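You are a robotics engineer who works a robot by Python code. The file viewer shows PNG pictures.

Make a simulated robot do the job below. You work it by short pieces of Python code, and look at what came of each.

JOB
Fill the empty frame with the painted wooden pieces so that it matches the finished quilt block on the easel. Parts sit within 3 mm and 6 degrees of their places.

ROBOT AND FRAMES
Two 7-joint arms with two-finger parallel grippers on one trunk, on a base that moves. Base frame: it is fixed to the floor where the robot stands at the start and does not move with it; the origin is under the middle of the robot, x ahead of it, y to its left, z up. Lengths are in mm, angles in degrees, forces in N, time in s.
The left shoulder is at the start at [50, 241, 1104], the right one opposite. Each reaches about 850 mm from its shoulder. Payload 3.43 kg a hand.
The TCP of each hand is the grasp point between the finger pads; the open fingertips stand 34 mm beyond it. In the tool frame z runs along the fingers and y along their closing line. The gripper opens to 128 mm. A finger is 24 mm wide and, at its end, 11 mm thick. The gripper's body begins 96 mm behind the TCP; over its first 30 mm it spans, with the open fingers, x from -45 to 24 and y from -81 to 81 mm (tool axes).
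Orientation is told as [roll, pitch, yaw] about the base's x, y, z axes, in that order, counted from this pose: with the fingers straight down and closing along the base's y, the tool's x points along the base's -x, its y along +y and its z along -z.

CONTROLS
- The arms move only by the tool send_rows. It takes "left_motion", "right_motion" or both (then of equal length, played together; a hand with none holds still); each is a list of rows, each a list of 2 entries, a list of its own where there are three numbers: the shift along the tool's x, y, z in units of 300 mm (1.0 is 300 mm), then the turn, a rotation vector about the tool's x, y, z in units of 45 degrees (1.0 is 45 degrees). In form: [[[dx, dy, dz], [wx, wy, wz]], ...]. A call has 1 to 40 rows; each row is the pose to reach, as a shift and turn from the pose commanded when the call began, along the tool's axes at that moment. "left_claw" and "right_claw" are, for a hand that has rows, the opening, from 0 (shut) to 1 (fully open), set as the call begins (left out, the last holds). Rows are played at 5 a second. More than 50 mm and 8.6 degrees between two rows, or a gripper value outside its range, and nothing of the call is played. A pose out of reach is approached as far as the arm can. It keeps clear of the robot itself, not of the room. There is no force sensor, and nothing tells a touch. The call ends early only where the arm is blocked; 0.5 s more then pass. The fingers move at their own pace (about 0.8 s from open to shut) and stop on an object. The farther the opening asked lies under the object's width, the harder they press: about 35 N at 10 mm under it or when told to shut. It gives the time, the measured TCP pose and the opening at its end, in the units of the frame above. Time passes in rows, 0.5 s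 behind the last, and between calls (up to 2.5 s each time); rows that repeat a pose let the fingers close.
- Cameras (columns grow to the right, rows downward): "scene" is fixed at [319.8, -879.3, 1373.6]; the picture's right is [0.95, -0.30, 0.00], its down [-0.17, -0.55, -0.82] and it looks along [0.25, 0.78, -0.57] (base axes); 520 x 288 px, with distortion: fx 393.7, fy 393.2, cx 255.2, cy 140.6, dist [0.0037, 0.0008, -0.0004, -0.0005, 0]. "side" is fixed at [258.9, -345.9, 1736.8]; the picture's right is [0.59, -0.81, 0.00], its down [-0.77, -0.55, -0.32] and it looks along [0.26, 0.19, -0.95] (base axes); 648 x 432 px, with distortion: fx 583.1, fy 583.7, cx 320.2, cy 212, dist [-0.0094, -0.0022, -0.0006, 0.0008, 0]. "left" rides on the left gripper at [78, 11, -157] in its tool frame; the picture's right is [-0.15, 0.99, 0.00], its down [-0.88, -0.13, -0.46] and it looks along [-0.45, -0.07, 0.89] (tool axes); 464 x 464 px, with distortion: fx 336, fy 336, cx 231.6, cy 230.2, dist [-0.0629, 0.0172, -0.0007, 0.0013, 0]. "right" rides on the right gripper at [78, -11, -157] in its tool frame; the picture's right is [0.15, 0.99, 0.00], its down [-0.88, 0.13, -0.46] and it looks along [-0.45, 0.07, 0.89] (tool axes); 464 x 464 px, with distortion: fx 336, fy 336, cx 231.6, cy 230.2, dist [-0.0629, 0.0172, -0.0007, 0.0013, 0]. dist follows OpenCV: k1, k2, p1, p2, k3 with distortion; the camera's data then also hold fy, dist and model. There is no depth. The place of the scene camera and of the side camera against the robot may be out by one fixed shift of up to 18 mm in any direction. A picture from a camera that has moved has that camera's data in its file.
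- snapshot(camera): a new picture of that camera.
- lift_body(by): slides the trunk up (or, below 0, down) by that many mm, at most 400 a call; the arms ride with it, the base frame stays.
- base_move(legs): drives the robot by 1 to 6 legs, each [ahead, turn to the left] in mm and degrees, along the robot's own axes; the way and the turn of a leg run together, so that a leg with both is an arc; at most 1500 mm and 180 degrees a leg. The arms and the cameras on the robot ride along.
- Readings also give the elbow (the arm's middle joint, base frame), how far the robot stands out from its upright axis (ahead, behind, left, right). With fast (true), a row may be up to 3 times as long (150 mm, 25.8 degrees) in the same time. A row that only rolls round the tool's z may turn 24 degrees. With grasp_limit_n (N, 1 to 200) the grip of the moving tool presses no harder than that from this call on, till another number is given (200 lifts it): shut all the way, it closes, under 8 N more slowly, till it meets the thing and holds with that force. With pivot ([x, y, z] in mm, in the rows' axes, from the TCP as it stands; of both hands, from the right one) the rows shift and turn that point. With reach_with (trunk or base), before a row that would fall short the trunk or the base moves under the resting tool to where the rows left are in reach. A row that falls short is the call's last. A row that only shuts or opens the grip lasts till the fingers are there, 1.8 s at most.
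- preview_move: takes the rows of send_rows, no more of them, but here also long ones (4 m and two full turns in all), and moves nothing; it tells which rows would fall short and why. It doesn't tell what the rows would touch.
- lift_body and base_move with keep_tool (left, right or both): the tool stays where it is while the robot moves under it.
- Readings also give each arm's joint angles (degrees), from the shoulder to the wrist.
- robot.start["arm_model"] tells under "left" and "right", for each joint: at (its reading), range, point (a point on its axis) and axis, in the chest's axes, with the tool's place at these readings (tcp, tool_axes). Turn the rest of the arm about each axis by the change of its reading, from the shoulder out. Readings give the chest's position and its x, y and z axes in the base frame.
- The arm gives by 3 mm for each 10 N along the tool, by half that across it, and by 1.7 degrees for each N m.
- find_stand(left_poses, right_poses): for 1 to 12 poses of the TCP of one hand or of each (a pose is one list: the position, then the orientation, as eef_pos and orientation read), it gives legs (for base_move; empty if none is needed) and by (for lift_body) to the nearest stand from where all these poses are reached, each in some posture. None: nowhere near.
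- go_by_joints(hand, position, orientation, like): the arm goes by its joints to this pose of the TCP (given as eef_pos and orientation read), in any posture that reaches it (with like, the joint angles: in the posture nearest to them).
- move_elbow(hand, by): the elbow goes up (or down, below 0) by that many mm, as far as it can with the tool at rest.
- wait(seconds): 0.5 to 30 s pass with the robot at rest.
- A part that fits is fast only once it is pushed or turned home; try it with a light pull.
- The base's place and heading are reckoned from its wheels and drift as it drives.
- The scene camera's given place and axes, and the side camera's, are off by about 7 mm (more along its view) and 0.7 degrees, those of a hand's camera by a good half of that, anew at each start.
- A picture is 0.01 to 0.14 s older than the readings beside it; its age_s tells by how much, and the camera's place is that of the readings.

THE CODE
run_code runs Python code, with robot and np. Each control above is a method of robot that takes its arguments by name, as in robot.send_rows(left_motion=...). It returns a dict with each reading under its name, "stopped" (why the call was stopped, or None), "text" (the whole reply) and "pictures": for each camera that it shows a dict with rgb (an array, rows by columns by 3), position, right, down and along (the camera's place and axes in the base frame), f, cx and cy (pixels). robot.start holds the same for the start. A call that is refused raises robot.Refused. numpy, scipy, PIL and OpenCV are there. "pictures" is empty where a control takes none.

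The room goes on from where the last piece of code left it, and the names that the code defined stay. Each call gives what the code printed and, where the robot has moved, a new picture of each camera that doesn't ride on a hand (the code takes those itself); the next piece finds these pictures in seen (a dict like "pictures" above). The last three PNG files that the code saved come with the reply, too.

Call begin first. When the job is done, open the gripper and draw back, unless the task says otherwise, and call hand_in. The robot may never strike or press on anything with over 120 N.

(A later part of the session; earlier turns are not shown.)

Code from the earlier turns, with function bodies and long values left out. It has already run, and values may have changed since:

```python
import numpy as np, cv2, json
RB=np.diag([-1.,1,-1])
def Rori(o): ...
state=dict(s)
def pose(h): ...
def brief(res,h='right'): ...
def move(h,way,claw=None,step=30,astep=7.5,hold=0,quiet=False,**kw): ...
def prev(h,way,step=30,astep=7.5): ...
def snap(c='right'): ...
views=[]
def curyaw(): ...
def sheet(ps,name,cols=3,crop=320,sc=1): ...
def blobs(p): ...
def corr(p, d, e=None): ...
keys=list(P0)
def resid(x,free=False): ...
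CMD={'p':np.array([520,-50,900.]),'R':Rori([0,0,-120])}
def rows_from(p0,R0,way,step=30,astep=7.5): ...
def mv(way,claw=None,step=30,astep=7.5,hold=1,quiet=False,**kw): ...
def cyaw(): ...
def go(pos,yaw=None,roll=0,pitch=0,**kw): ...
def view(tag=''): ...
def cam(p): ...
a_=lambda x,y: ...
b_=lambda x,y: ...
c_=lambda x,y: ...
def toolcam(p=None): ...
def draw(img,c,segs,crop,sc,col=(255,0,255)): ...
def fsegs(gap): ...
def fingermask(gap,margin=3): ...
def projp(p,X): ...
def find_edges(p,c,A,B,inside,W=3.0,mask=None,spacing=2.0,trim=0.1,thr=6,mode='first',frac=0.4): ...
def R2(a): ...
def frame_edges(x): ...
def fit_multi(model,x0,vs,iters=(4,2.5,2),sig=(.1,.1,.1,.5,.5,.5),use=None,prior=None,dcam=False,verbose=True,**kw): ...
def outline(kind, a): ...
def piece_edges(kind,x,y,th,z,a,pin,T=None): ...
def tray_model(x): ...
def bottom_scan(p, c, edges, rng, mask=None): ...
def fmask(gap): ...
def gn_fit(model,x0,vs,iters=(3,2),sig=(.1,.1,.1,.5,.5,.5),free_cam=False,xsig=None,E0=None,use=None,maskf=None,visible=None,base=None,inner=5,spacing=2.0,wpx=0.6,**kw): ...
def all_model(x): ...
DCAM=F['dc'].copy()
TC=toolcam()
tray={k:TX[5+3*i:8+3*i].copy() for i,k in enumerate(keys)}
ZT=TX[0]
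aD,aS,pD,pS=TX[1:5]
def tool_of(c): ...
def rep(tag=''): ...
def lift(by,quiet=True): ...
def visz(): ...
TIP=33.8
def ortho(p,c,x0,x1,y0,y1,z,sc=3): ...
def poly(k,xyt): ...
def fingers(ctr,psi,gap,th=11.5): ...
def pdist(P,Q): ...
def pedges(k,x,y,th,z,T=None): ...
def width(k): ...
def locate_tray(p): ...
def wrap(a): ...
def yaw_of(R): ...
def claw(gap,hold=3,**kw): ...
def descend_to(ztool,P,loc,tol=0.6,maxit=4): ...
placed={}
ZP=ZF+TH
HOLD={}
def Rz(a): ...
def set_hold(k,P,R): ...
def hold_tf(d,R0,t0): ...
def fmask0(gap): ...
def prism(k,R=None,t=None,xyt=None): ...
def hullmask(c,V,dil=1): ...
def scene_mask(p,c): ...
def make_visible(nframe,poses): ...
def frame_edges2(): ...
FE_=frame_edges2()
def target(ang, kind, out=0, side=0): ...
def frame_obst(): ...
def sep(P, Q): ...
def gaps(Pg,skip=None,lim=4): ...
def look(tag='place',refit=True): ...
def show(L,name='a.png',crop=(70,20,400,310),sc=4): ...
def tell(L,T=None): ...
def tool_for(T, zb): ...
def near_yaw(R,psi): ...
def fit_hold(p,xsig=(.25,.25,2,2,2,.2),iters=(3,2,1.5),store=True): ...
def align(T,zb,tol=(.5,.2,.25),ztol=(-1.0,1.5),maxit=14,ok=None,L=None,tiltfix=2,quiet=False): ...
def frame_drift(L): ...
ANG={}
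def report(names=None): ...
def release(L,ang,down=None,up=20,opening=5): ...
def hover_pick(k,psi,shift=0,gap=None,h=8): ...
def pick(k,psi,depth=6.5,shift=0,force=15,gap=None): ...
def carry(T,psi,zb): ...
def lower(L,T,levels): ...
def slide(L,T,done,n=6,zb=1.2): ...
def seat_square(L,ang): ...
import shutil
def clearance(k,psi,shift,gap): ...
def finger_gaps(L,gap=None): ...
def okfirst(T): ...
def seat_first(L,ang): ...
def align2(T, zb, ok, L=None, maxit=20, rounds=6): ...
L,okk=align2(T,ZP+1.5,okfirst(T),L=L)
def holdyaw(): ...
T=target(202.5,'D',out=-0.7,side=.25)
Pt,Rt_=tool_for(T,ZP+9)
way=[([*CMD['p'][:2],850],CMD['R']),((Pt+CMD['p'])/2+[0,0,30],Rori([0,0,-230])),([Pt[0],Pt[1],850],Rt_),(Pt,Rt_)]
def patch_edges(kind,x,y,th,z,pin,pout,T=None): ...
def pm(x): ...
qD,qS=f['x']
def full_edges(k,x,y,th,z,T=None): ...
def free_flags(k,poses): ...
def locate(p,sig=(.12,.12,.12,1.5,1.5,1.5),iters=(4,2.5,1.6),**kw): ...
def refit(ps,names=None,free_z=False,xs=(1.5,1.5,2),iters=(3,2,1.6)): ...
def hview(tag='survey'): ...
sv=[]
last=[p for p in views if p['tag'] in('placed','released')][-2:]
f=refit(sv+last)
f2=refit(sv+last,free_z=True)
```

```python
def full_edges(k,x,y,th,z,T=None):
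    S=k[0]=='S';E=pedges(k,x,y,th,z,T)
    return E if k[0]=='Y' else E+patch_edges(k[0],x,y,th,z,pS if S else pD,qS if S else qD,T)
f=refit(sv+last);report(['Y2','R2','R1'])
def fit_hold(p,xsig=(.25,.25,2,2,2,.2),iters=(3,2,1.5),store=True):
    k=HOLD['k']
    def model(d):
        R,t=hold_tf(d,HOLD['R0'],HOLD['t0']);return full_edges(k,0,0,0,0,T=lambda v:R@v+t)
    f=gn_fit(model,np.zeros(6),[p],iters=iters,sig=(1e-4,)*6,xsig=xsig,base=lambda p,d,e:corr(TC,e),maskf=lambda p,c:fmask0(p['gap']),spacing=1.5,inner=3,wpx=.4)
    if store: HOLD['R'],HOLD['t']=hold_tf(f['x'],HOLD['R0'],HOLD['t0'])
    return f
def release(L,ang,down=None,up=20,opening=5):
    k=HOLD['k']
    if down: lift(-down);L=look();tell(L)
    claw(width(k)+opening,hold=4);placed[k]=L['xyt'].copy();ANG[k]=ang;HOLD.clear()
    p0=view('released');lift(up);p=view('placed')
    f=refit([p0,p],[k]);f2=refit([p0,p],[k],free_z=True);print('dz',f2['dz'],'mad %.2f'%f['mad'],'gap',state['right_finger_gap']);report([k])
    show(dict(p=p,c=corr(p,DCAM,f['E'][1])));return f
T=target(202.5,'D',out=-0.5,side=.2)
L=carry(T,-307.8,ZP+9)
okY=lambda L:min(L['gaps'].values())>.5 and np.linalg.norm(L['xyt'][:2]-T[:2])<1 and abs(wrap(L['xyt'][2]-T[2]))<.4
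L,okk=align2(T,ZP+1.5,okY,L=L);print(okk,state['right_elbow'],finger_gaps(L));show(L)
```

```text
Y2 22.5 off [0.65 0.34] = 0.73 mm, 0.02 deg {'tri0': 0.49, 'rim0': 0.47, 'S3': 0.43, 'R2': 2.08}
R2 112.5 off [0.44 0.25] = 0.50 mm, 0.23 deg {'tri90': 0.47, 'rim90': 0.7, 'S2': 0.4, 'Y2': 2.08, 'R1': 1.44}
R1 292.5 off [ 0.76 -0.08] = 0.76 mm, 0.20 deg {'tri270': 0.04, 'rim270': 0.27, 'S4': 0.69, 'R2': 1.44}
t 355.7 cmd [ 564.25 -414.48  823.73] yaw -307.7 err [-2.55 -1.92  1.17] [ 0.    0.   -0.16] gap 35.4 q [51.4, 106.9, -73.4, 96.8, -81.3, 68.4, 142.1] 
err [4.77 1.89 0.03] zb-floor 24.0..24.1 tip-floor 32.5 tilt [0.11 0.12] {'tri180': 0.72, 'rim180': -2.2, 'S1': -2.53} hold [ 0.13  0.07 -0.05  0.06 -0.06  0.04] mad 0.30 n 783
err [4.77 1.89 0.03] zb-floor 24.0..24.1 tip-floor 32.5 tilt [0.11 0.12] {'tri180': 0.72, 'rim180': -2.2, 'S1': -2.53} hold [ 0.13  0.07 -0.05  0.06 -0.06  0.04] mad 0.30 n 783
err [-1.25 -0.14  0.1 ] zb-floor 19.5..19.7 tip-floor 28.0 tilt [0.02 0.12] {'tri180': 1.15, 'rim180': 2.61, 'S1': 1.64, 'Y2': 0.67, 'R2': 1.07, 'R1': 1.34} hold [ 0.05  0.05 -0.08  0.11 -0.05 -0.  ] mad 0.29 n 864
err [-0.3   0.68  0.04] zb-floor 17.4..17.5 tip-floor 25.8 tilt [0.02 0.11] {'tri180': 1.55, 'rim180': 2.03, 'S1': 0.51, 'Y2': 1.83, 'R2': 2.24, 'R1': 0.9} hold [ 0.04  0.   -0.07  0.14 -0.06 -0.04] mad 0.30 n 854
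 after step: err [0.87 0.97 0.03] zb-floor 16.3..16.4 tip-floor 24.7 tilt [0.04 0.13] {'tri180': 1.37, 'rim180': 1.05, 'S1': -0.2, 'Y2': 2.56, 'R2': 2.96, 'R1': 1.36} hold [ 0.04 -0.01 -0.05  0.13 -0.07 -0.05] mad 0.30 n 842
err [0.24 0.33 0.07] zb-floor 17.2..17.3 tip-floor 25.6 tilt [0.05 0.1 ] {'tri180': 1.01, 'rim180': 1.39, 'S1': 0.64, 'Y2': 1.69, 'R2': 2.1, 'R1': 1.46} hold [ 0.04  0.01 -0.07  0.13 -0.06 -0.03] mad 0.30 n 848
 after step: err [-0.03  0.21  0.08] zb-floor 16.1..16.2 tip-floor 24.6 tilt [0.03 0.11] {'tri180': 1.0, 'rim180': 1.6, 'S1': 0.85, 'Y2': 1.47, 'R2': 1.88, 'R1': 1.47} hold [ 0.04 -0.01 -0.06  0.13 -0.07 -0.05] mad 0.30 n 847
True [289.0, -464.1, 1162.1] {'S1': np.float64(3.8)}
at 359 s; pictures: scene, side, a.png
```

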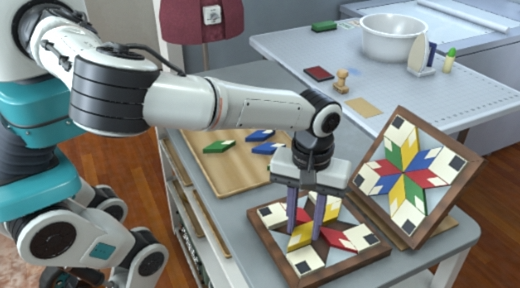

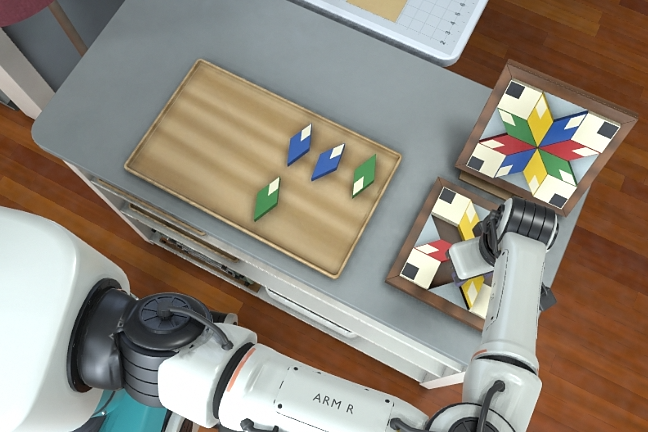

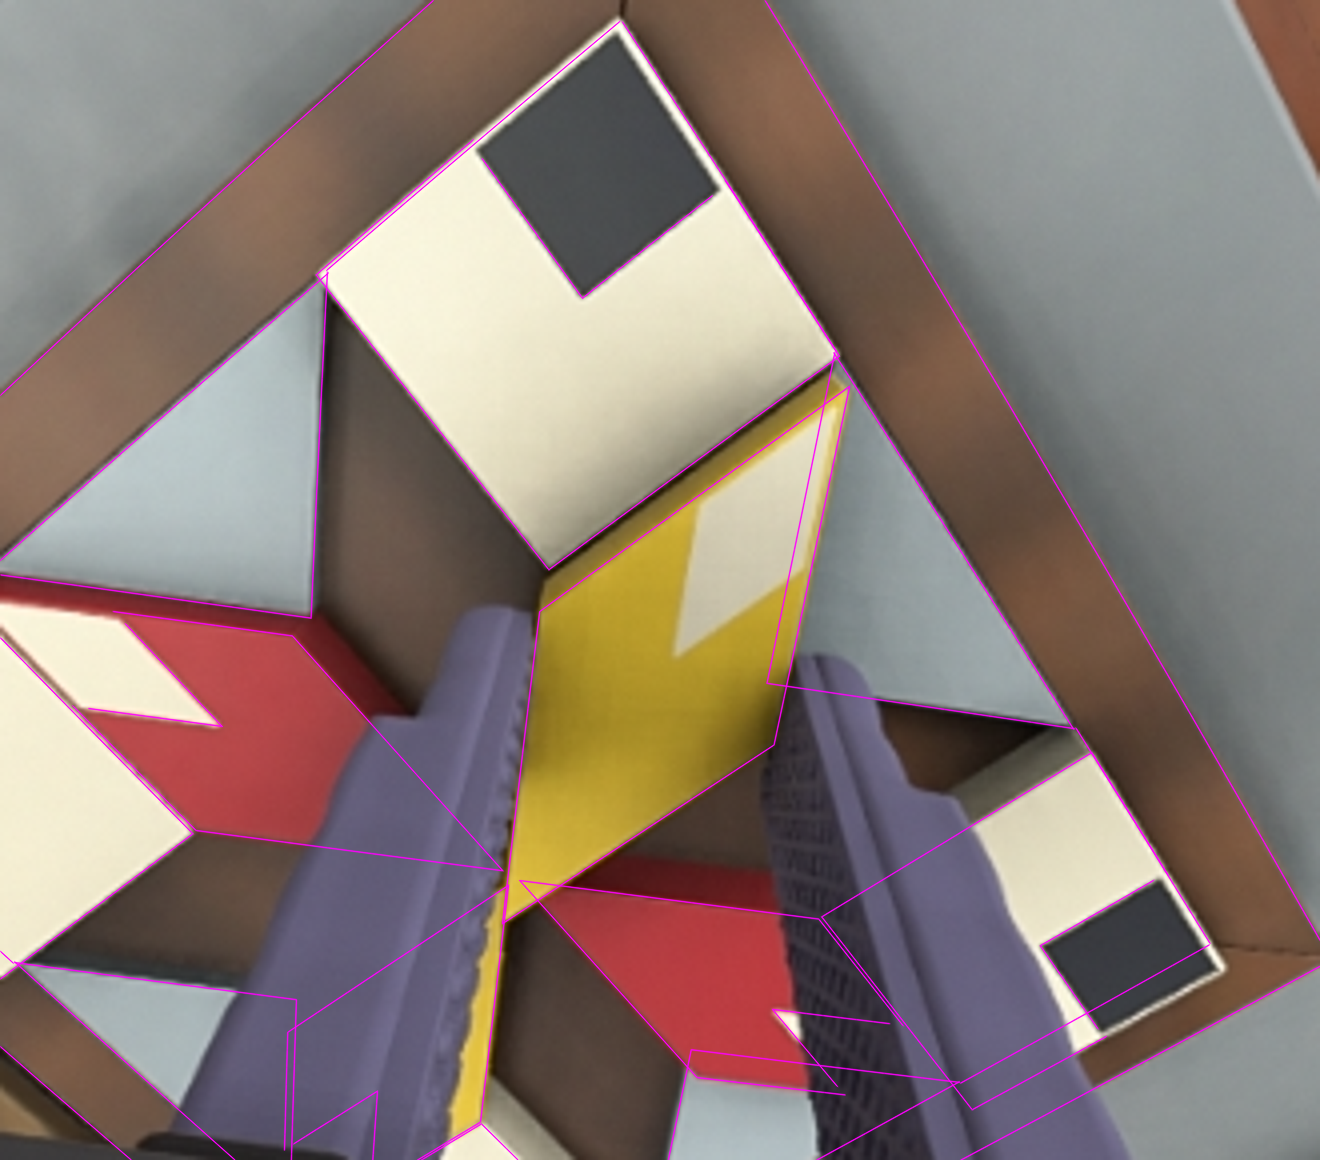

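```python
f=seat_first(L,202.5)
def anchor():
    p=view('anchor');P,R=tool_of(cam(p));CMD['p']=P;CMD['R']=R
def survey(poses=(([600,-385,865],-263),([570,-398,865],-173),([605,-415,865],-83),([620,-400,865],-25))):
    go([*CMD['p'][:2],860],quiet=True,hold=0)
    sv=[]
    for pos,yaw in poses:
        go(pos,yaw,hold=2,claw=1.0,quiet=True);sv.append(view('survey'))
    f=refit(sv);print('mad',f['mad']);report()
    f2=refit(sv,free_z=True);print(f2['dz'])
    return sv,f
sv,f=survey()
sheet(sv,'v.png',cols=2,sc=1.7)
```

```text
err [-0.02  0.94  0.04] zb-floor 13.4..13.7 tip-floor 21.9 tilt [-0.1   0.14] {'tri180': 1.3, 'rim180': 1.32, 'S1': 0.16, 'Y2': 2.19, 'R2': 2.6, 'R1': 1.14} hold [ 0.02 -0.07 -0.04  0.17 -0.07 -0.09] mad 0.30 n 843
err [-0.1   0.95  0.06] zb-floor 6.4..6.7 tip-floor 14.9 tilt [-0.1   0.15] {'tri180': 1.34, 'rim180': 1.41, 'S1': 0.18, 'Y2': 2.15, 'R2': 2.56, 'R1': 1.12} hold [-0.01 -0.11 -0.06  0.19 -0.08 -0.13] mad 0.29 n 845
err [-0.21  0.95  0.04] zb-floor 4.0..4.2 tip-floor 12.4 tilt [-0.05  0.15] {'tri180': 1.39, 'rim180': 1.5, 'S1': 0.22, 'Y2': 2.13, 'R2': 2.53, 'R1': 1.06} hold [-0.   -0.11 -0.05  0.19 -0.08 -0.13] mad 0.33 n 849
err [-0.44  1.03  0.01] zb-floor 1.2..1.5 tip-floor 9.9 tilt [0.14 0.23] {'tri180': 1.55, 'rim180': 1.74, 'S1': 0.24, 'Y2': 2.13, 'R2': 2.53, 'R1': 0.88} hold [ 0.17  0.07 -0.03 -0.01 -0.07  0.08] mad 0.32 n 851
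err [-0.93  0.29  0.05] zb-floor 1.2..1.5 tip-floor 9.7 tilt [-0.05  0.19] {'tri180': 0.53, 'rim180': 0.75, 'S1': 0.68, 'Y2': 1.66, 'R2': 2.07, 'R1': 1.93} hold [ 0.03 -0.08 -0.04  0.15 -0.08 -0.09] mad 0.31 n 840
err [-0.8   0.37  0.03] zb-floor 1.2..1.4 tip-floor 9.7 tilt [0.01 0.17] {'tri180': 0.55, 'rim180': 0.65, 'S1': 0.55, 'Y2': 1.8, 'R2': 2.21, 'R1': 1.89} hold [ 0.07 -0.03 -0.04  0.1  -0.08 -0.04] mad 0.31 n 837
err [-0.69  0.11  0.05] zb-floor 1.0..1.6 tip-floor 9.7 tilt [-0.08  0.34] {'tri180': 0.27, 'rim180': 0.45, 'S1': 0.75, 'Y2': 1.59, 'R2': 2.03, 'R1': 2.19} hold [ 0.01 -0.09 -0.05  0.16 -0.09 -0.11] mad 0.31 n 837
err [-0.45  0.23  0.09] zb-floor 1.0..1.7 tip-floor 9.7 tilt [-0.06  0.43] {'tri180': 0.28, 'rim180': 0.29, 'S1': 0.56, 'Y2': 1.76, 'R2': 2.27, 'R1': 2.2} hold [ 0.07 -0.03 -0.05  0.1  -0.1  -0.04] mad 0.31 n 835
err [-0.39  0.24  0.11] zb-floor 0.9..1.7 tip-floor 9.7 tilt [0.02 0.59] {'tri180': 0.26, 'rim180': 0.25, 'S1': 0.53, 'Y2': 1.77, 'R2': 2.33, 'R1': 2.24} hold [ 0.09  0.01 -0.04  0.07 -0.1   0.  ] mad 0.31 n 835
err [-0.4   0.27  0.15] zb-floor 0.7..1.5 tip-floor 9.6 tilt [0.01 0.62] {'tri180': 0.29, 'rim180': 0.28, 'S1': 0.48, 'Y2': 1.77, 'R2': 2.32, 'R1': 2.23} hold [ 0.11  0.01 -0.03  0.04 -0.11  0.02] mad 0.32 n 834
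err [-0.23  0.26  0.25] zb-floor 0.9..1.9 tip-floor 9.9 tilt [0.01 0.67] {'tri180': 0.21, 'rim180': 0.15, 'S1': 0.34, 'Y2': 1.75, 'R2': 2.44, 'R1': 2.39} hold [ 0.1   0.02 -0.04  0.05 -0.11  0.01] mad 0.29 n 831
elbow [289.5, -468.1, 1146.7] drift [ 0.37 -0.42 -0.48] {'S1': np.float64(2.4)}
dz {'Y1': 0.05} mad 0.29 gap 40.7
Y1 202.5 off [0.91 0.26] = 0.95 mm, 0.03 deg {'tri180': 0.32, 'rim180': 0.2, 'S1': 0.44, 'Y2': 1.92, 'R2': 2.43, 'R1': 2.2}
mad 0.14788054352290556
S4 315 off [0.32 0.03] = 0.32 mm, 0.04 deg {'tri0': 0.59, 'rim0': 0.02, 'tri270': 0.67, 'rim270': 0.07, 'R1': 0.34}
S2 135 off [ 0.15 -0.07] = 0.17 mm, -0.07 deg {'tri90': 0.43, 'rim90': 0.09, 'tri180': 0.6, 'rim180': 0.2, 'R2': 0.43}
S3 45 off [ 0.27 -0.07] = 0.28 mm, -0.03 deg {'tri0': 0.54, 'rim0': 0.03, 'tri90': 0.66, 'rim90': 0.13, 'Y2': 0.33}
S1 225 off [0.09 0.24] = 0.26 mm, 0.04 deg {'tri180': 0.73, 'rim180': 0.37, 'tri270': 0.29, 'rim270': 0.03, 'Y1': 0.51}
Y2 22.5 off [0.62 0.34] = 0.71 mm, -0.08 deg {'tri0': 0.45, 'rim0': 0.47, 'S3': 0.33, 'R2': 1.89, 'Y1': 1.73}
R2 112.5 off [0.46 0.03] = 0.46 mm, 0.16 deg {'tri90': 0.26, 'rim90': 0.57, 'S2': 0.43, 'Y2': 1.89, 'R1': 1.42, 'Y1': 2.24}
R1 292.5 off [0.62 0.18] = 0.65 mm, 0.33 deg {'tri270': 0.32, 'rim270': 0.54, 'S4': 0.34, 'R2': 1.42, 'Y1': 2.07}
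Y1 202.5 off [0.6  0.18] = 0.62 mm, 0.11 deg {'tri180': 0.35, 'rim180': 0.49, 'S1': 0.51, 'Y2': 1.73, 'R2': 2.24, 'R1': 2.07}
{'S4': -0.03, 'S2': 0.06, 'S3': 0.38, 'S1': -0.04, 'Y2': 0.11, 'R2': 0.04, 'R1': -0.36, 'Y1': 0.08}
at 379 s; pictures: scene, side, a.png, v.png
```

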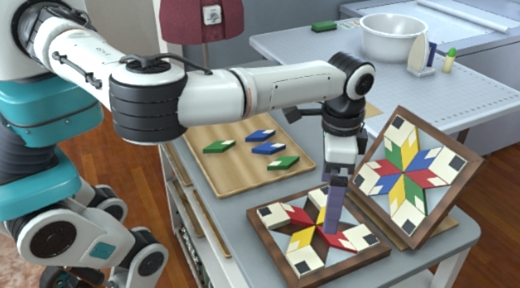

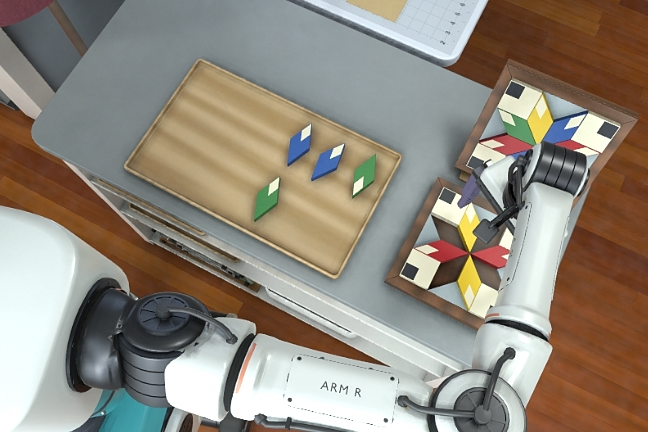

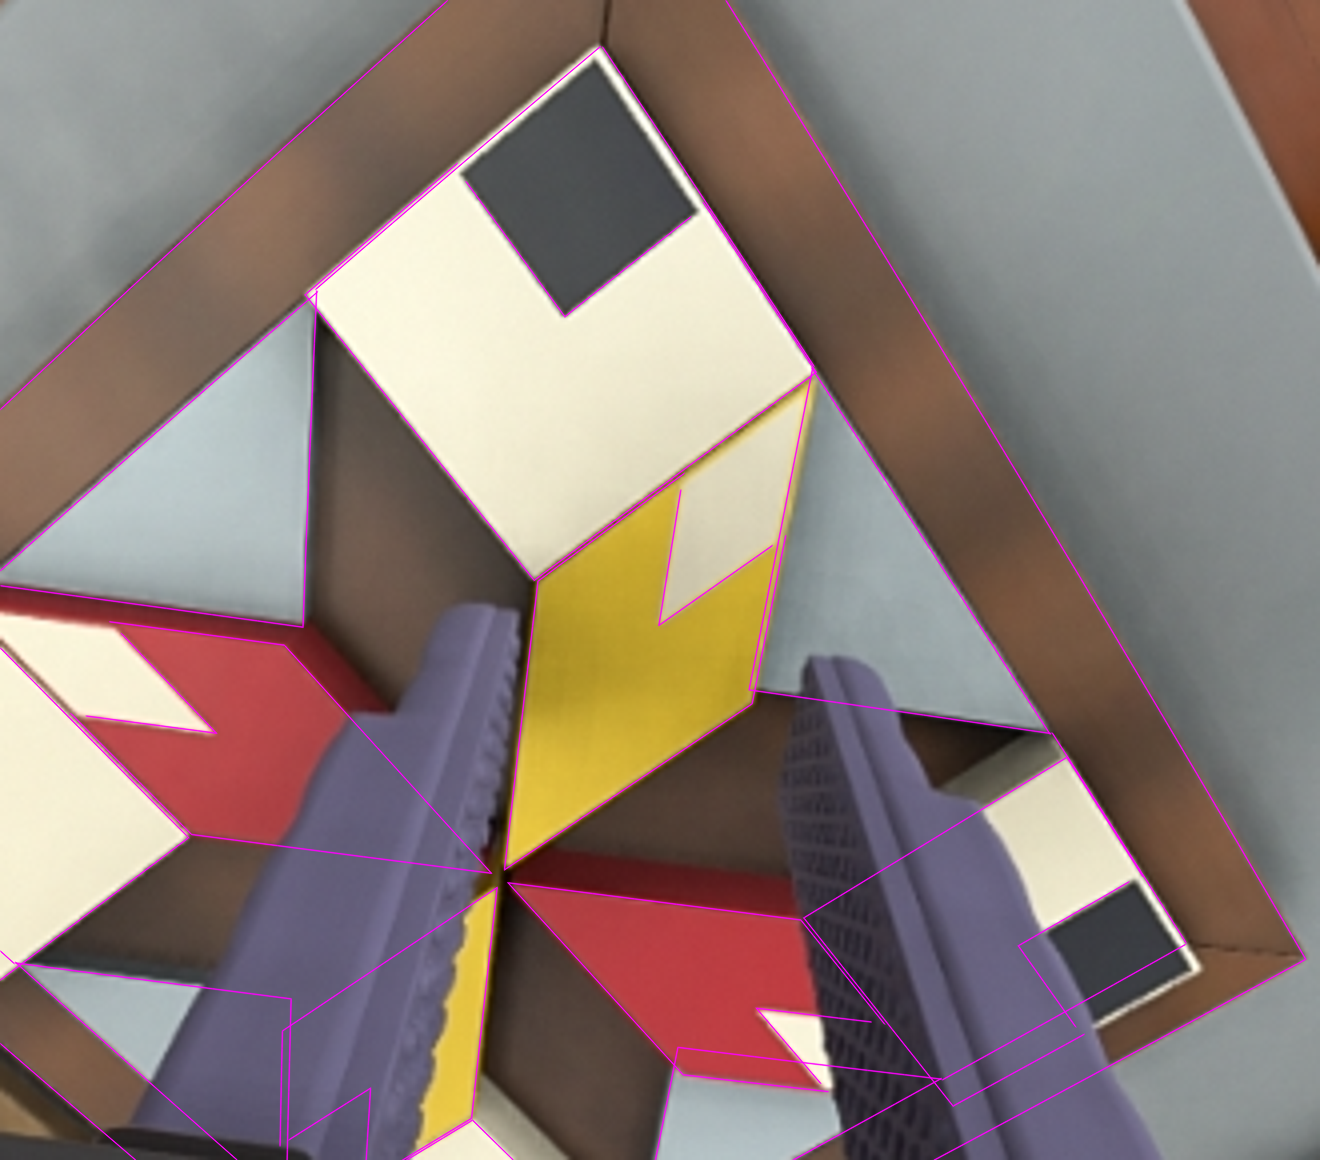

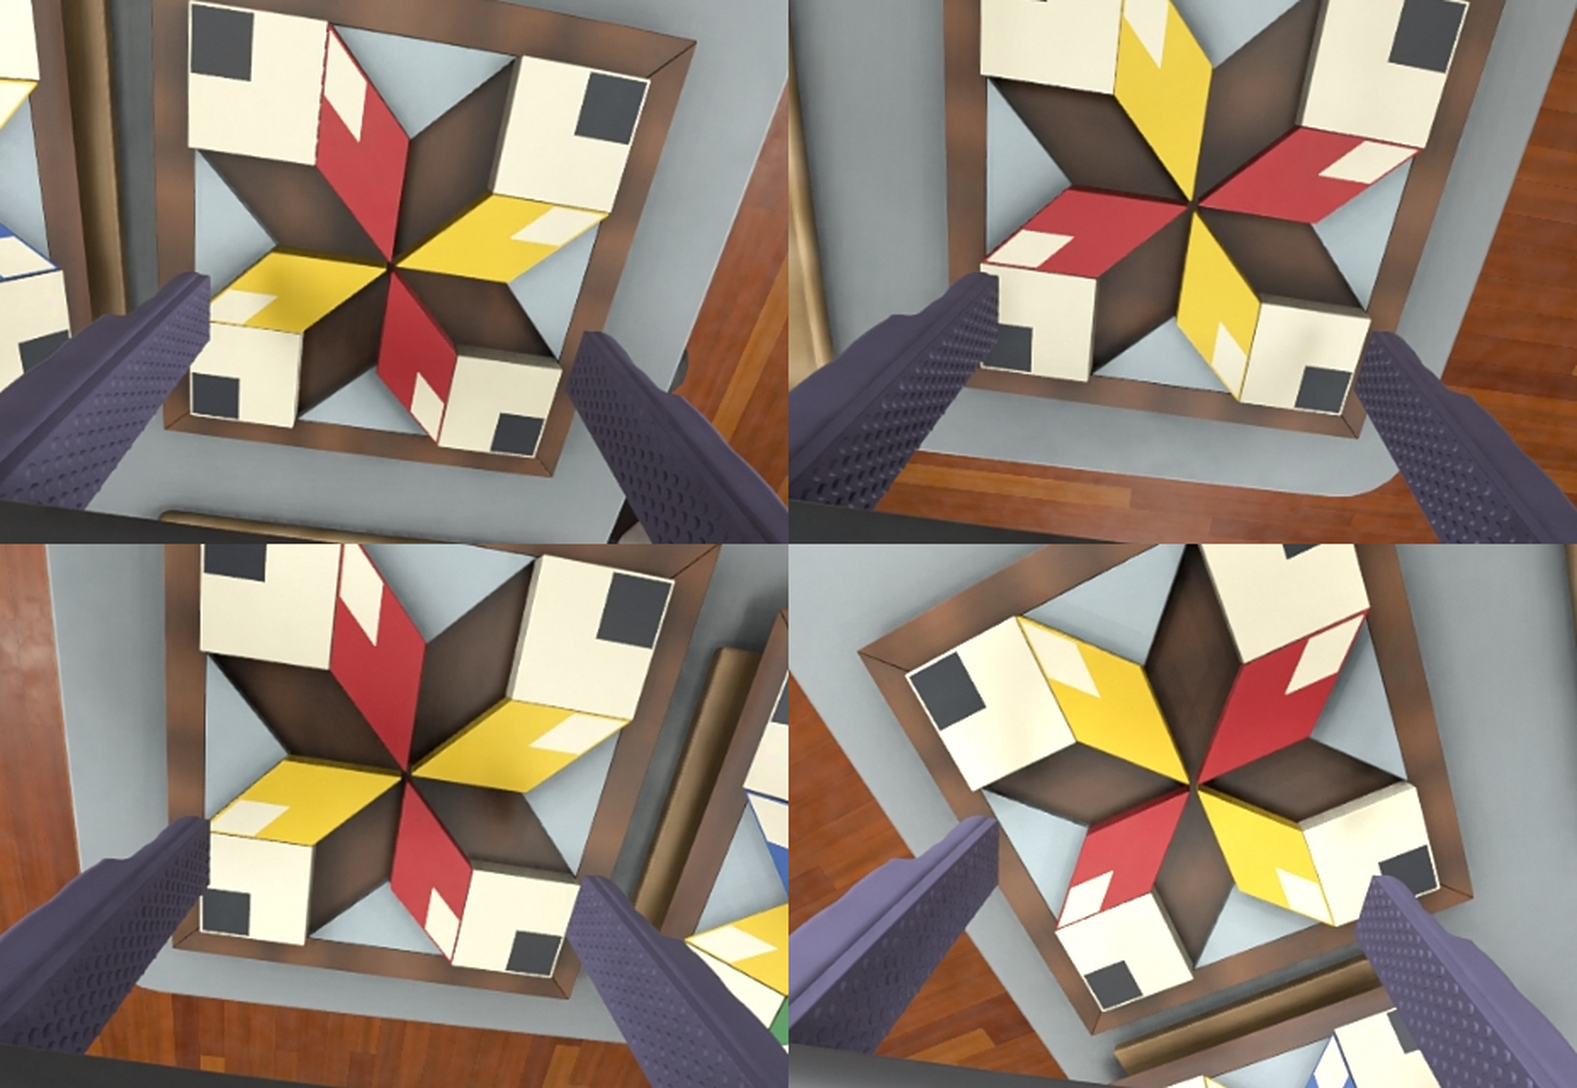

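```python
from scipy.optimize import minimize
def obst():
    O=frame_obst();O.update({k:poly(k,x) for k,x in placed.items()});return O
def best_hole(ang):
    T0=target(ang,'D');O={k:Q for k,Q in obst().items() if sep(poly('D',T0),Q)[0]<3}
    def cost(d):
        g=np.array([sep(poly('D',T0+d),Q)[0] for Q in O.values()]);return np.log(np.exp(-g*6).sum())/6
    r=minimize(cost,np.array([.01,.01,.01]),method='Nelder-Mead',options=dict(initial_simplex=np.r_[np.zeros((1,3)),np.eye(3)*.3],xatol=.005,fatol=.001))
    return T0+r.x
for a in(67.5,157.5,247.5,337.5):
    Tb=best_hole(a);T0=target(a,'D');print(a,R2(-T0[2])@(Tb-T0)[:2],Tb[2]-T0[2],gaps(poly('D',Tb),lim=2))
print(clearance('G1',-195.4,0,45),clearance('B2',-195.3,0,45))
go([600,-300,865],-110,quiet=True,hold=0);anchor();go(CMD['p'],-110,quiet=True)
pick('G1',tray['G1'][2]-22.5-180,depth=4.0);print('hold yaw',holdyaw())
```

```text
67.5 [-0.17 -0.1 ] -0.07697167319525988 {'tri90': 0.58, 'rim90': 1.16, 'S3': 0.9, 'Y2': 0.58, 'R2': 0.87, 'R1': 1.82, 'Y1': 1.87}
157.5 [-0.52 -0.07] -0.00029863181785572124 {'tri180': 0.69, 'rim180': 1.44, 'S2': 0.99, 'Y2': 1.85, 'R2': 0.68, 'R1': 1.85, 'Y1': 0.98}
247.5 [-0.52 -0.02] 0.005421328441286732 {'tri270': 0.65, 'rim270': 1.42, 'S1': 0.79, 'Y2': 1.63, 'R2': 1.55, 'R1': 0.79, 'Y1': 0.64}
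337.5 [-0.58  0.02] 1.2776911262335489e-05 {'tri0': 0.64, 'rim0': 1.46, 'S4': 1.15, 'Y2': 1.11, 'R2': 1.61, 'R1': 0.64, 'Y1': 1.76}
[(55.4, 'B2'), (70.9, 'B1')] [(7.3, 'B1'), (55.4, 'G1')]
err [ 3.08  1.47 -2.88] [ 0.28 -0.31 -0.41] mad 0.18 n 201 q7 100.1
err [-0.37 -0.91 -0.06] [-0.06  0.23  0.03] mad 0.17 n 215 q7 100.4
err [-0.17  0.06 -0.07] [-0.08  0.26  0.06] mad 0.18 n 215 q7 100.3
  lift -12.1 depth 4.42 [ -0.16   0.18 164.57]
gap 35.6
hold [-0.04  0.15  0.16 -0.27 -0.07  0.2 ] mad 0.15 [-1.14  0.16 29.58]
hold [-0.1   0.17  0.09 -0.31 -0.04  0.23] mad 0.16 [-1.17  0.2  29.61]
hold yaw -157.53561844641175
at 393 s; pictures: scene, side, h.png
```

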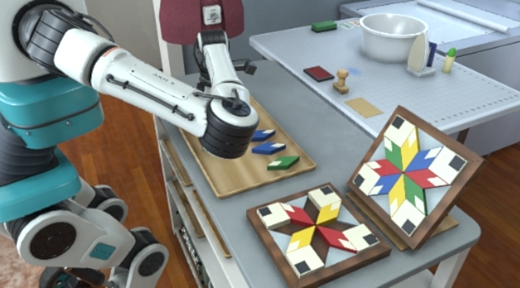

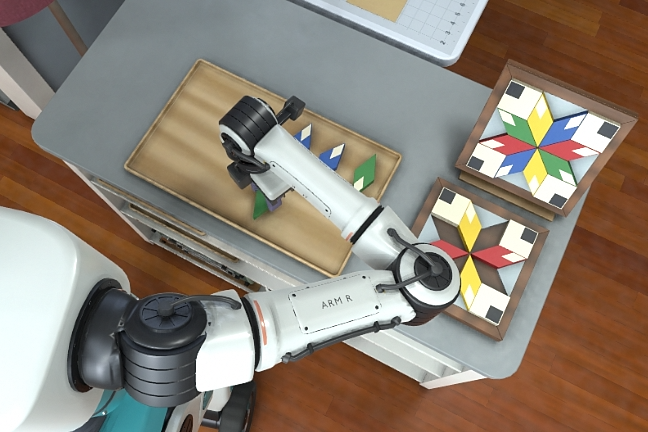

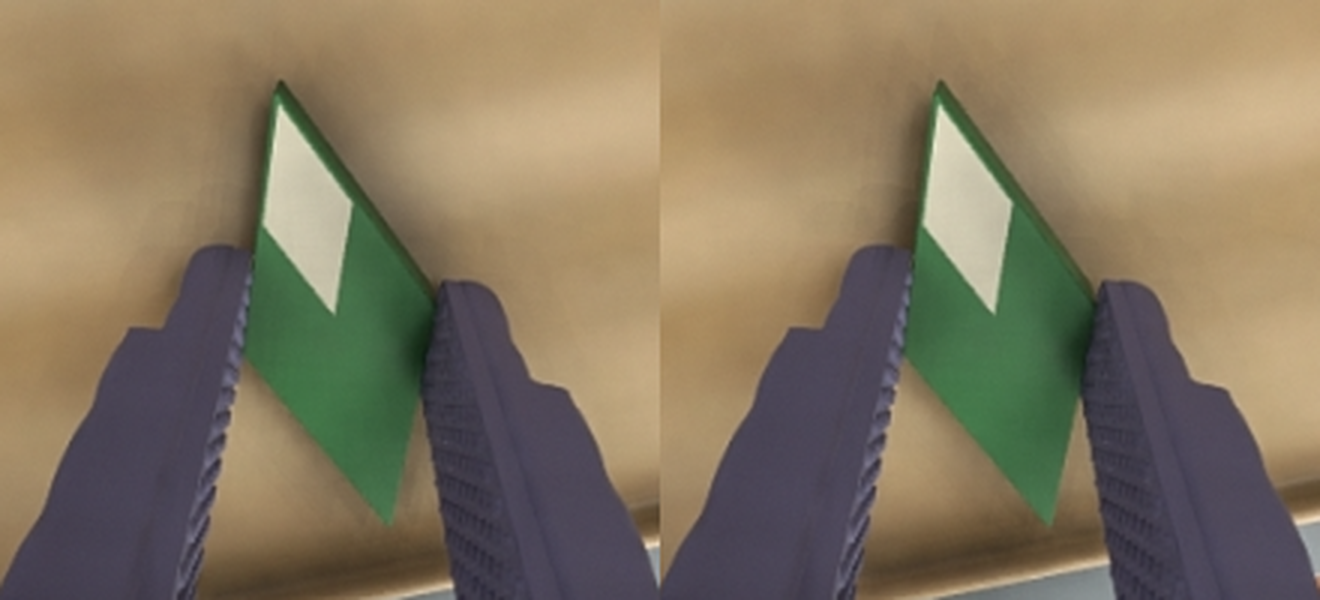

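```python
def freeze():
    HOLD['R0']=HOLD['R'].copy();HOLD['t0']=HOLD['t'].copy()
_look0=look
def look(tag='place',refit=True):
    p=view(tag);k=HOLD['k']
    fh=fit_hold(p,store=False)
    d=fh['x'].copy();d[2:5]*=0.5;d[[0,1,5]]*=0.3     # half way between the tray's fit and this one
    if np.abs(fh['x'][2:5]).max()>.6: d=fh['x']
    HOLD['R'],HOLD['t']=hold_tf(d,HOLD['R0'],HOLD['t0'])
    p['held']=prism(k,HOLD['R'],HOLD['t'])
    c,f=locate(p);P,R=tool_of(c)
    Rw=R@HOLD['R'];tw=P+R@HOLD['t'];V=prism(k,Rw,tw);bot=V[4:]
    xyt=np.r_[bot.mean(0)[:2],np.degrees(np.arctan2(Rw[1,0],Rw[0,0]))]
    tilt=np.degrees(np.cross(Rw[:,2],[0,0,1.]))
    return dict(p=p,c=c,f=f,fh=fh,P=P,R=R,V=V,xyt=xyt,zb=bot[:,2],tilt=tilt,tipz=(P+R@[0,0,TIP])[2],gaps=gaps(bot[:,:2],lim=2.2))
def okhole(m=.3): return lambda L:min(L['gaps'].values())>m and np.linalg.norm(L['xyt'][:2]-T[:2])<1.5
freeze();T=best_hole(67.5)
L=carry(T,-127.8,ZP+9)
L,okk=align2(T,ZP+1.3,okhole(.33),L=L,maxit=25);print(okk,state['right_elbow']);show(L,crop=(130,70,330,270),sc=6)
```

```text
t 397.6 cmd [ 614.7  -348.34  825.51] yaw -127.8 err [ 0.7   2.84 -1.31] [-0.08  0.06  0.23] gap 35.6 q [43.4, 93.9, -55.7, 93.4, -87.8, 77.7, -27.7] 
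err [ 1.33 -1.07  0.3 ] zb-floor 22.6..22.8 tip-floor 33.0 tilt [0.17 0.14] {'tri90': 0.91, 'rim90': 0.24, 'S3': -0.6, 'Y2': -0.13} hold [-0.13 -0.07  0.06 -0.1   0.02  0.06] mad 0.18 n 716
err [ 1.33 -1.07  0.3 ] zb-floor 22.6..22.8 tip-floor 33.0 tilt [0.17 0.14] {'tri90': 0.91, 'rim90': 0.24, 'S3': -0.6, 'Y2': -0.13} hold [-0.13 -0.07  0.06 -0.1   0.02  0.06] mad 0.18 n 716
err [-0.85  1.15  0.26] zb-floor 17.0..17.2 tip-floor 27.4 tilt [0.18 0.08] {'tri90': -0.29, 'rim90': 1.42, 'Y2': 1.12, 'R2': -0.36, 'Y1': 1.09} hold [-0.15 -0.09  0.08 -0.12  0.01  0.06] mad 0.17 n 756
err [-0.76  1.03  0.26] zb-floor 17.4..17.6 tip-floor 27.8 tilt [0.18 0.1 ] {'tri90': -0.21, 'rim90': 1.38, 'S3': 2.15, 'Y2': 1.05, 'R2': -0.21, 'Y1': 1.12} hold [-0.14 -0.08  0.09 -0.12  0.01  0.06] mad 0.17 n 750
err [-0.26 -0.74 -0.23] zb-floor 17.5..17.7 tip-floor 28.0 tilt [0.16 0.16] {'tri90': 1.34, 'rim90': 1.75, 'S3': 0.14, 'Y2': -0.24, 'R2': 1.29, 'R1': 1.54} hold [-0.15 -0.1   0.07 -0.11  0.01  0.04] mad 0.18 n 735
err [-0.05  0.29 -0.24] zb-floor 16.3..16.5 tip-floor 26.7 tilt [0.18 0.11] {'tri90': 0.31, 'rim90': 1.17, 'S3': 1.0, 'Y2': 0.79, 'R2': 0.4, 'Y1': 1.65} hold [-0.15 -0.1   0.09 -0.12  0.01  0.05] mad 0.17 n 742
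err [-0.12  0.39  0.28] zb-floor 17.2..17.5 tip-floor 27.7 tilt [0.19 0.1 ] {'tri90': 0.13, 'rim90': 1.03, 'S3': 1.31, 'Y2': 0.68, 'R2': 0.63, 'R1': 1.91, 'Y1': 1.68} hold [-0.16 -0.11  0.09 -0.12  0.01  0.04] mad 0.18 n 742
err [-1.12  0.44 -0.22] zb-floor 18.1..18.3 tip-floor 28.5 tilt [0.15 0.1 ] {'tri90': 0.58, 'rim90': 2.09, 'S3': 1.57, 'Y2': 0.53, 'R2': -0.13, 'R1': 1.97, 'Y1': 0.86} hold [-0.16 -0.09  0.07 -0.11  0.02  0.04] mad 0.17 n 742
err [0.33 0.22 0.2 ] zb-floor 16.8..17.1 tip-floor 27.3 tilt [0.19 0.12] {'tri90': 0.17, 'rim90': 0.71, 'S3': 0.99, 'Y2': 0.76, 'R2': 0.93, 'R1': 2.0, 'Y1': 1.94} hold [-0.16 -0.09  0.08 -0.12  0.02  0.05] mad 0.19 n 734
err [0.51 0.24 0.26] zb-floor 16.7..16.9 tip-floor 27.1 tilt [0.17 0.12] {'tri90': 0.04, 'rim90': 0.52, 'S3': 0.93, 'Y2': 0.8, 'R2': 1.01, 'R1': 2.03, 'Y1': 2.05} hold [-0.14 -0.07  0.11 -0.12  0.    0.07] mad 0.18 n 734
err [-0.17  0.32 -0.22] zb-floor 17.7..17.8 tip-floor 28.1 tilt [0.12 0.15] {'tri90': 0.32, 'rim90': 1.26, 'S3': 1.09, 'Y2': 0.78, 'R2': 0.34, 'Y1': 1.55} hold [-0.15 -0.08  0.08 -0.12  0.02  0.06] mad 0.17 n 739
err [ 0.37  0.27 -0.27] zb-floor 17.4..17.6 tip-floor 27.8 tilt [0.19 0.13] {'tri90': 0.15, 'rim90': 0.79, 'S3': 0.8, 'Y2': 0.94, 'R2': 0.55, 'Y1': 2.04} hold [-0.15 -0.09  0.09 -0.13  0.01  0.05] mad 0.17 n 731
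err [0.62 0.18 0.27] zb-floor 17.5..17.7 tip-floor 27.9 tilt [0.17 0.14] {'tri90': 0.04, 'rim90': 0.43, 'S3': 0.83, 'Y2': 0.78, 'R2': 1.11, 'R1': 2.16, 'Y1': 2.15} hold [-0.15 -0.09  0.09 -0.12  0.01  0.05] mad 0.18 n 732
err [ 0.56  0.23 -0.02] zb-floor 17.4..17.6 tip-floor 27.9 tilt [0.16 0.16] {'tri90': 0.15, 'rim90': 0.56, 'S3': 0.88, 'Y2': 1.0, 'R2': 0.85, 'Y1': 2.12} hold [-0.14 -0.08  0.11 -0.12  0.01  0.06] mad 0.16 n 732
err [ 0.54  0.24 -0.24] zb-floor 17.4..17.5 tip-floor 27.8 tilt [0.17 0.16] {'tri90': 0.13, 'rim90': 0.65, 'S3': 0.73, 'Y2': 0.97, 'R2': 0.67, 'Y1': 2.18} hold [-0.16 -0.11  0.1  -0.13  0.02  0.05] mad 0.18 n 732
err [-0.62  0.33  0.29] zb-floor 17.3..17.4 tip-floor 27.7 tilt [0.14 0.12] {'tri90': 0.36, 'rim90': 1.51, 'S3': 1.44, 'Y2': 0.43, 'R2': 0.49, 'R1': 1.66, 'Y1': 1.55} hold [-0.14 -0.09  0.08 -0.12  0.02  0.05] mad 0.17 n 742
 after step: err [-1.04  0.31  0.24] zb-floor 16.1..16.3 tip-floor 26.5 tilt [0.18 0.12] {'tri90': 0.58, 'rim90': 1.93, 'S3': 1.6, 'Y2': 0.29, 'R2': 0.35, 'R1': 1.53, 'Y1': 1.36} hold [-0.14 -0.07  0.11 -0.12  0.    0.07] mad 0.17 n 744
err [-1.04 -0.47  0.25] zb-floor 17.4..17.5 tip-floor 27.8 tilt [0.14 0.17] {'tri90': 1.29, 'S3': 0.88, 'Y2': -0.44, 'R2': 1.06, 'R1': 0.85, 'Y1': 2.09} hold [-0.16 -0.09  0.1  -0.12  0.01  0.06] mad 0.17 n 748
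err [-0.68  0.71 -0.15] zb-floor 17.3..17.6 tip-floor 27.8 tilt [0.18 0.12] {'tri90': 0.17, 'rim90': 1.56, 'S3': 1.71, 'Y2': 0.96, 'R2': -0.16, 'Y1': 1.21} hold [-0.15 -0.09  0.1  -0.11  0.01  0.05] mad 0.18 n 745
err [-0.83 -0.13 -0.22] zb-floor 17.2..17.4 tip-floor 27.6 tilt [0.16 0.14] {'tri90': 0.99, 'rim90': 2.05, 'S3': 0.93, 'Y2': 0.11, 'R2': 0.5, 'R1': 1.56, 'Y1': 1.49} hold [-0.15 -0.09  0.1  -0.11  0.01  0.04] mad 0.16 n 742
err [ 0.14 -0.31  0.28] zb-floor 17.3..17.5 tip-floor 27.7 tilt [0.17 0.14] {'tri90': 0.67, 'rim90': 1.06, 'S3': 0.57, 'Y2': 0.14, 'R2': 1.37, 'R1': 1.9} hold [-0.15 -0.09  0.1  -0.11  0.02  0.05] mad 0.18 n 735
err [ 0.26 -0.24  0.27] zb-floor 17.3..17.4 tip-floor 27.7 tilt [0.14 0.14] {'tri90': 0.57, 'rim90': 0.92, 'S3': 0.58, 'Y2': 0.25, 'R2': 1.36, 'R1': 1.99} hold [-0.15 -0.1   0.1  -0.12  0.01  0.05] mad 0.17 n 733
err [ 0.27 -0.27 -0.24] zb-floor 17.2..17.4 tip-floor 27.6 tilt [0.18 0.12] {'tri90': 0.7, 'rim90': 1.09, 'S3': 0.36, 'Y2': 0.4, 'R2': 1.04, 'R1': 1.86, 'Y1': 2.04} hold [-0.15 -0.11  0.09 -0.12  0.02  0.04] mad 0.19 n 734
 after step: err [ 0.28 -0.21 -0.24] zb-floor 15.7..15.8 tip-floor 26.1 tilt [0.16 0.14] {'tri90': 0.64, 'rim90': 1.06, 'S3': 0.42, 'Y2': 0.46, 'R2': 0.99, 'R1': 1.92, 'Y1': 1.98} hold [-0.14 -0.06  0.15 -0.1  -0.02  0.08] mad 0.17 n 737
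True [342.9, -449.9, 1124.3]
at 409 s; pictures: scene, side, a.png
```

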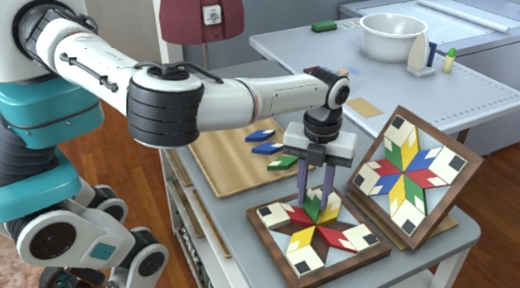

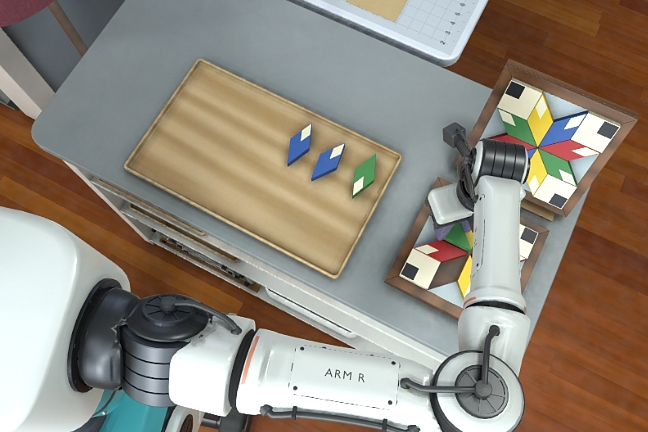

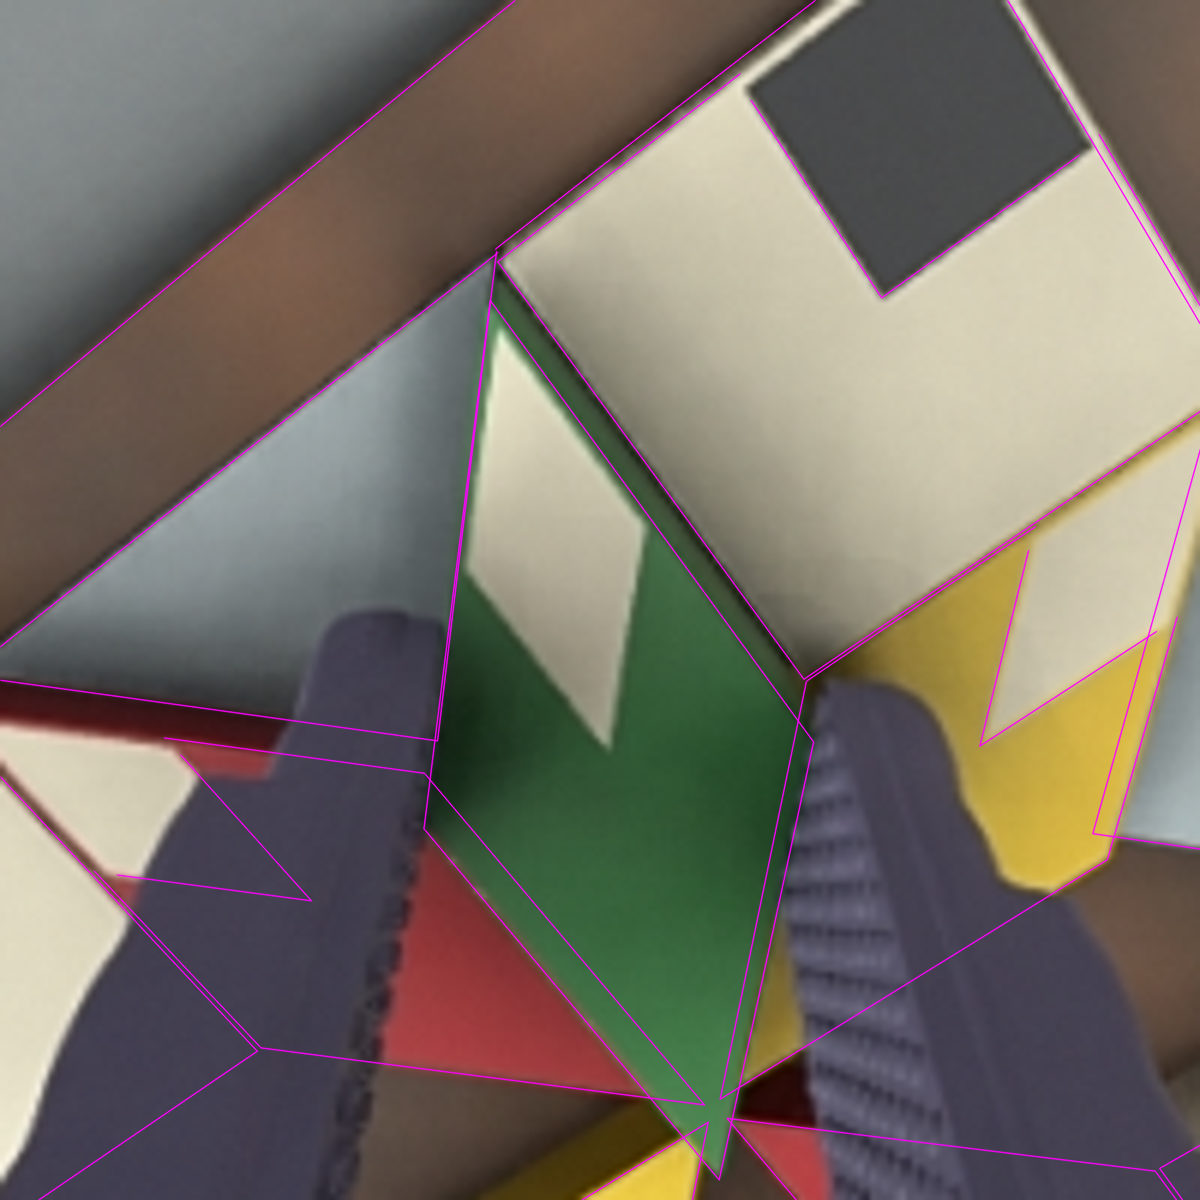

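```python
def step_down(L,d):
    z0=L['zb'].mean();lift(-d);L=look();tell(L,T);got=z0-L['zb'].mean()
    bad=got<d-1.0 or np.abs(L['fh']['x'][2:5]).max()>.5
    print('   asked %.1f got %.1f'%(d,got),'holdmad %.2f'%L['fh']['mad'],'BLOCKED?' if bad else '')
    return L,bad
for d in (2.6,3,3.3):
    L,bad=step_down(L,d)
    if bad: break
show(L,crop=(130,70,330,270),sc=6)
```

```text
err [ 0.23 -0.26 -0.25] zb-floor 12.9..13.0 tip-floor 23.3 tilt [0.12 0.16] {'tri90': 0.7, 'rim90': 1.13, 'S3': 0.38, 'Y2': 0.39, 'R2': 1.0, 'R1': 1.87, 'Y1': 2.0} hold [-0.11 -0.01  0.17 -0.09 -0.04  0.11] mad 0.17 n 740
   asked 2.6 got 2.8 holdmad 0.22 
err [-0.24 -0.07 -0.26] zb-floor 9.7..9.9 tip-floor 20.1 tilt [0.13 0.13] {'tri90': 0.71, 'rim90': 1.49, 'S3': 0.72, 'Y2': 0.38, 'R2': 0.65, 'R1': 1.86, 'Y1': 1.64} hold [-0.03  0.    0.21 -0.04 -0.06  0.1 ] mad 0.18 n 754
   asked 3.0 got 3.2 holdmad 0.14 
err [-0.08 -0.08 -0.34] zb-floor 6.7..6.8 tip-floor 17.1 tilt [0.03 0.13] {'tri90': 0.64, 'rim90': 1.37, 'S3': 0.6, 'Y2': 0.43, 'R2': 0.65, 'R1': 1.99, 'Y1': 1.64} hold [ 0.11  0.16  0.37  0.05 -0.14  0.16] mad 0.19 n 757
   asked 3.3 got 3.0 holdmad 0.12
at 411 s; pictures: scene, side, a.png
```

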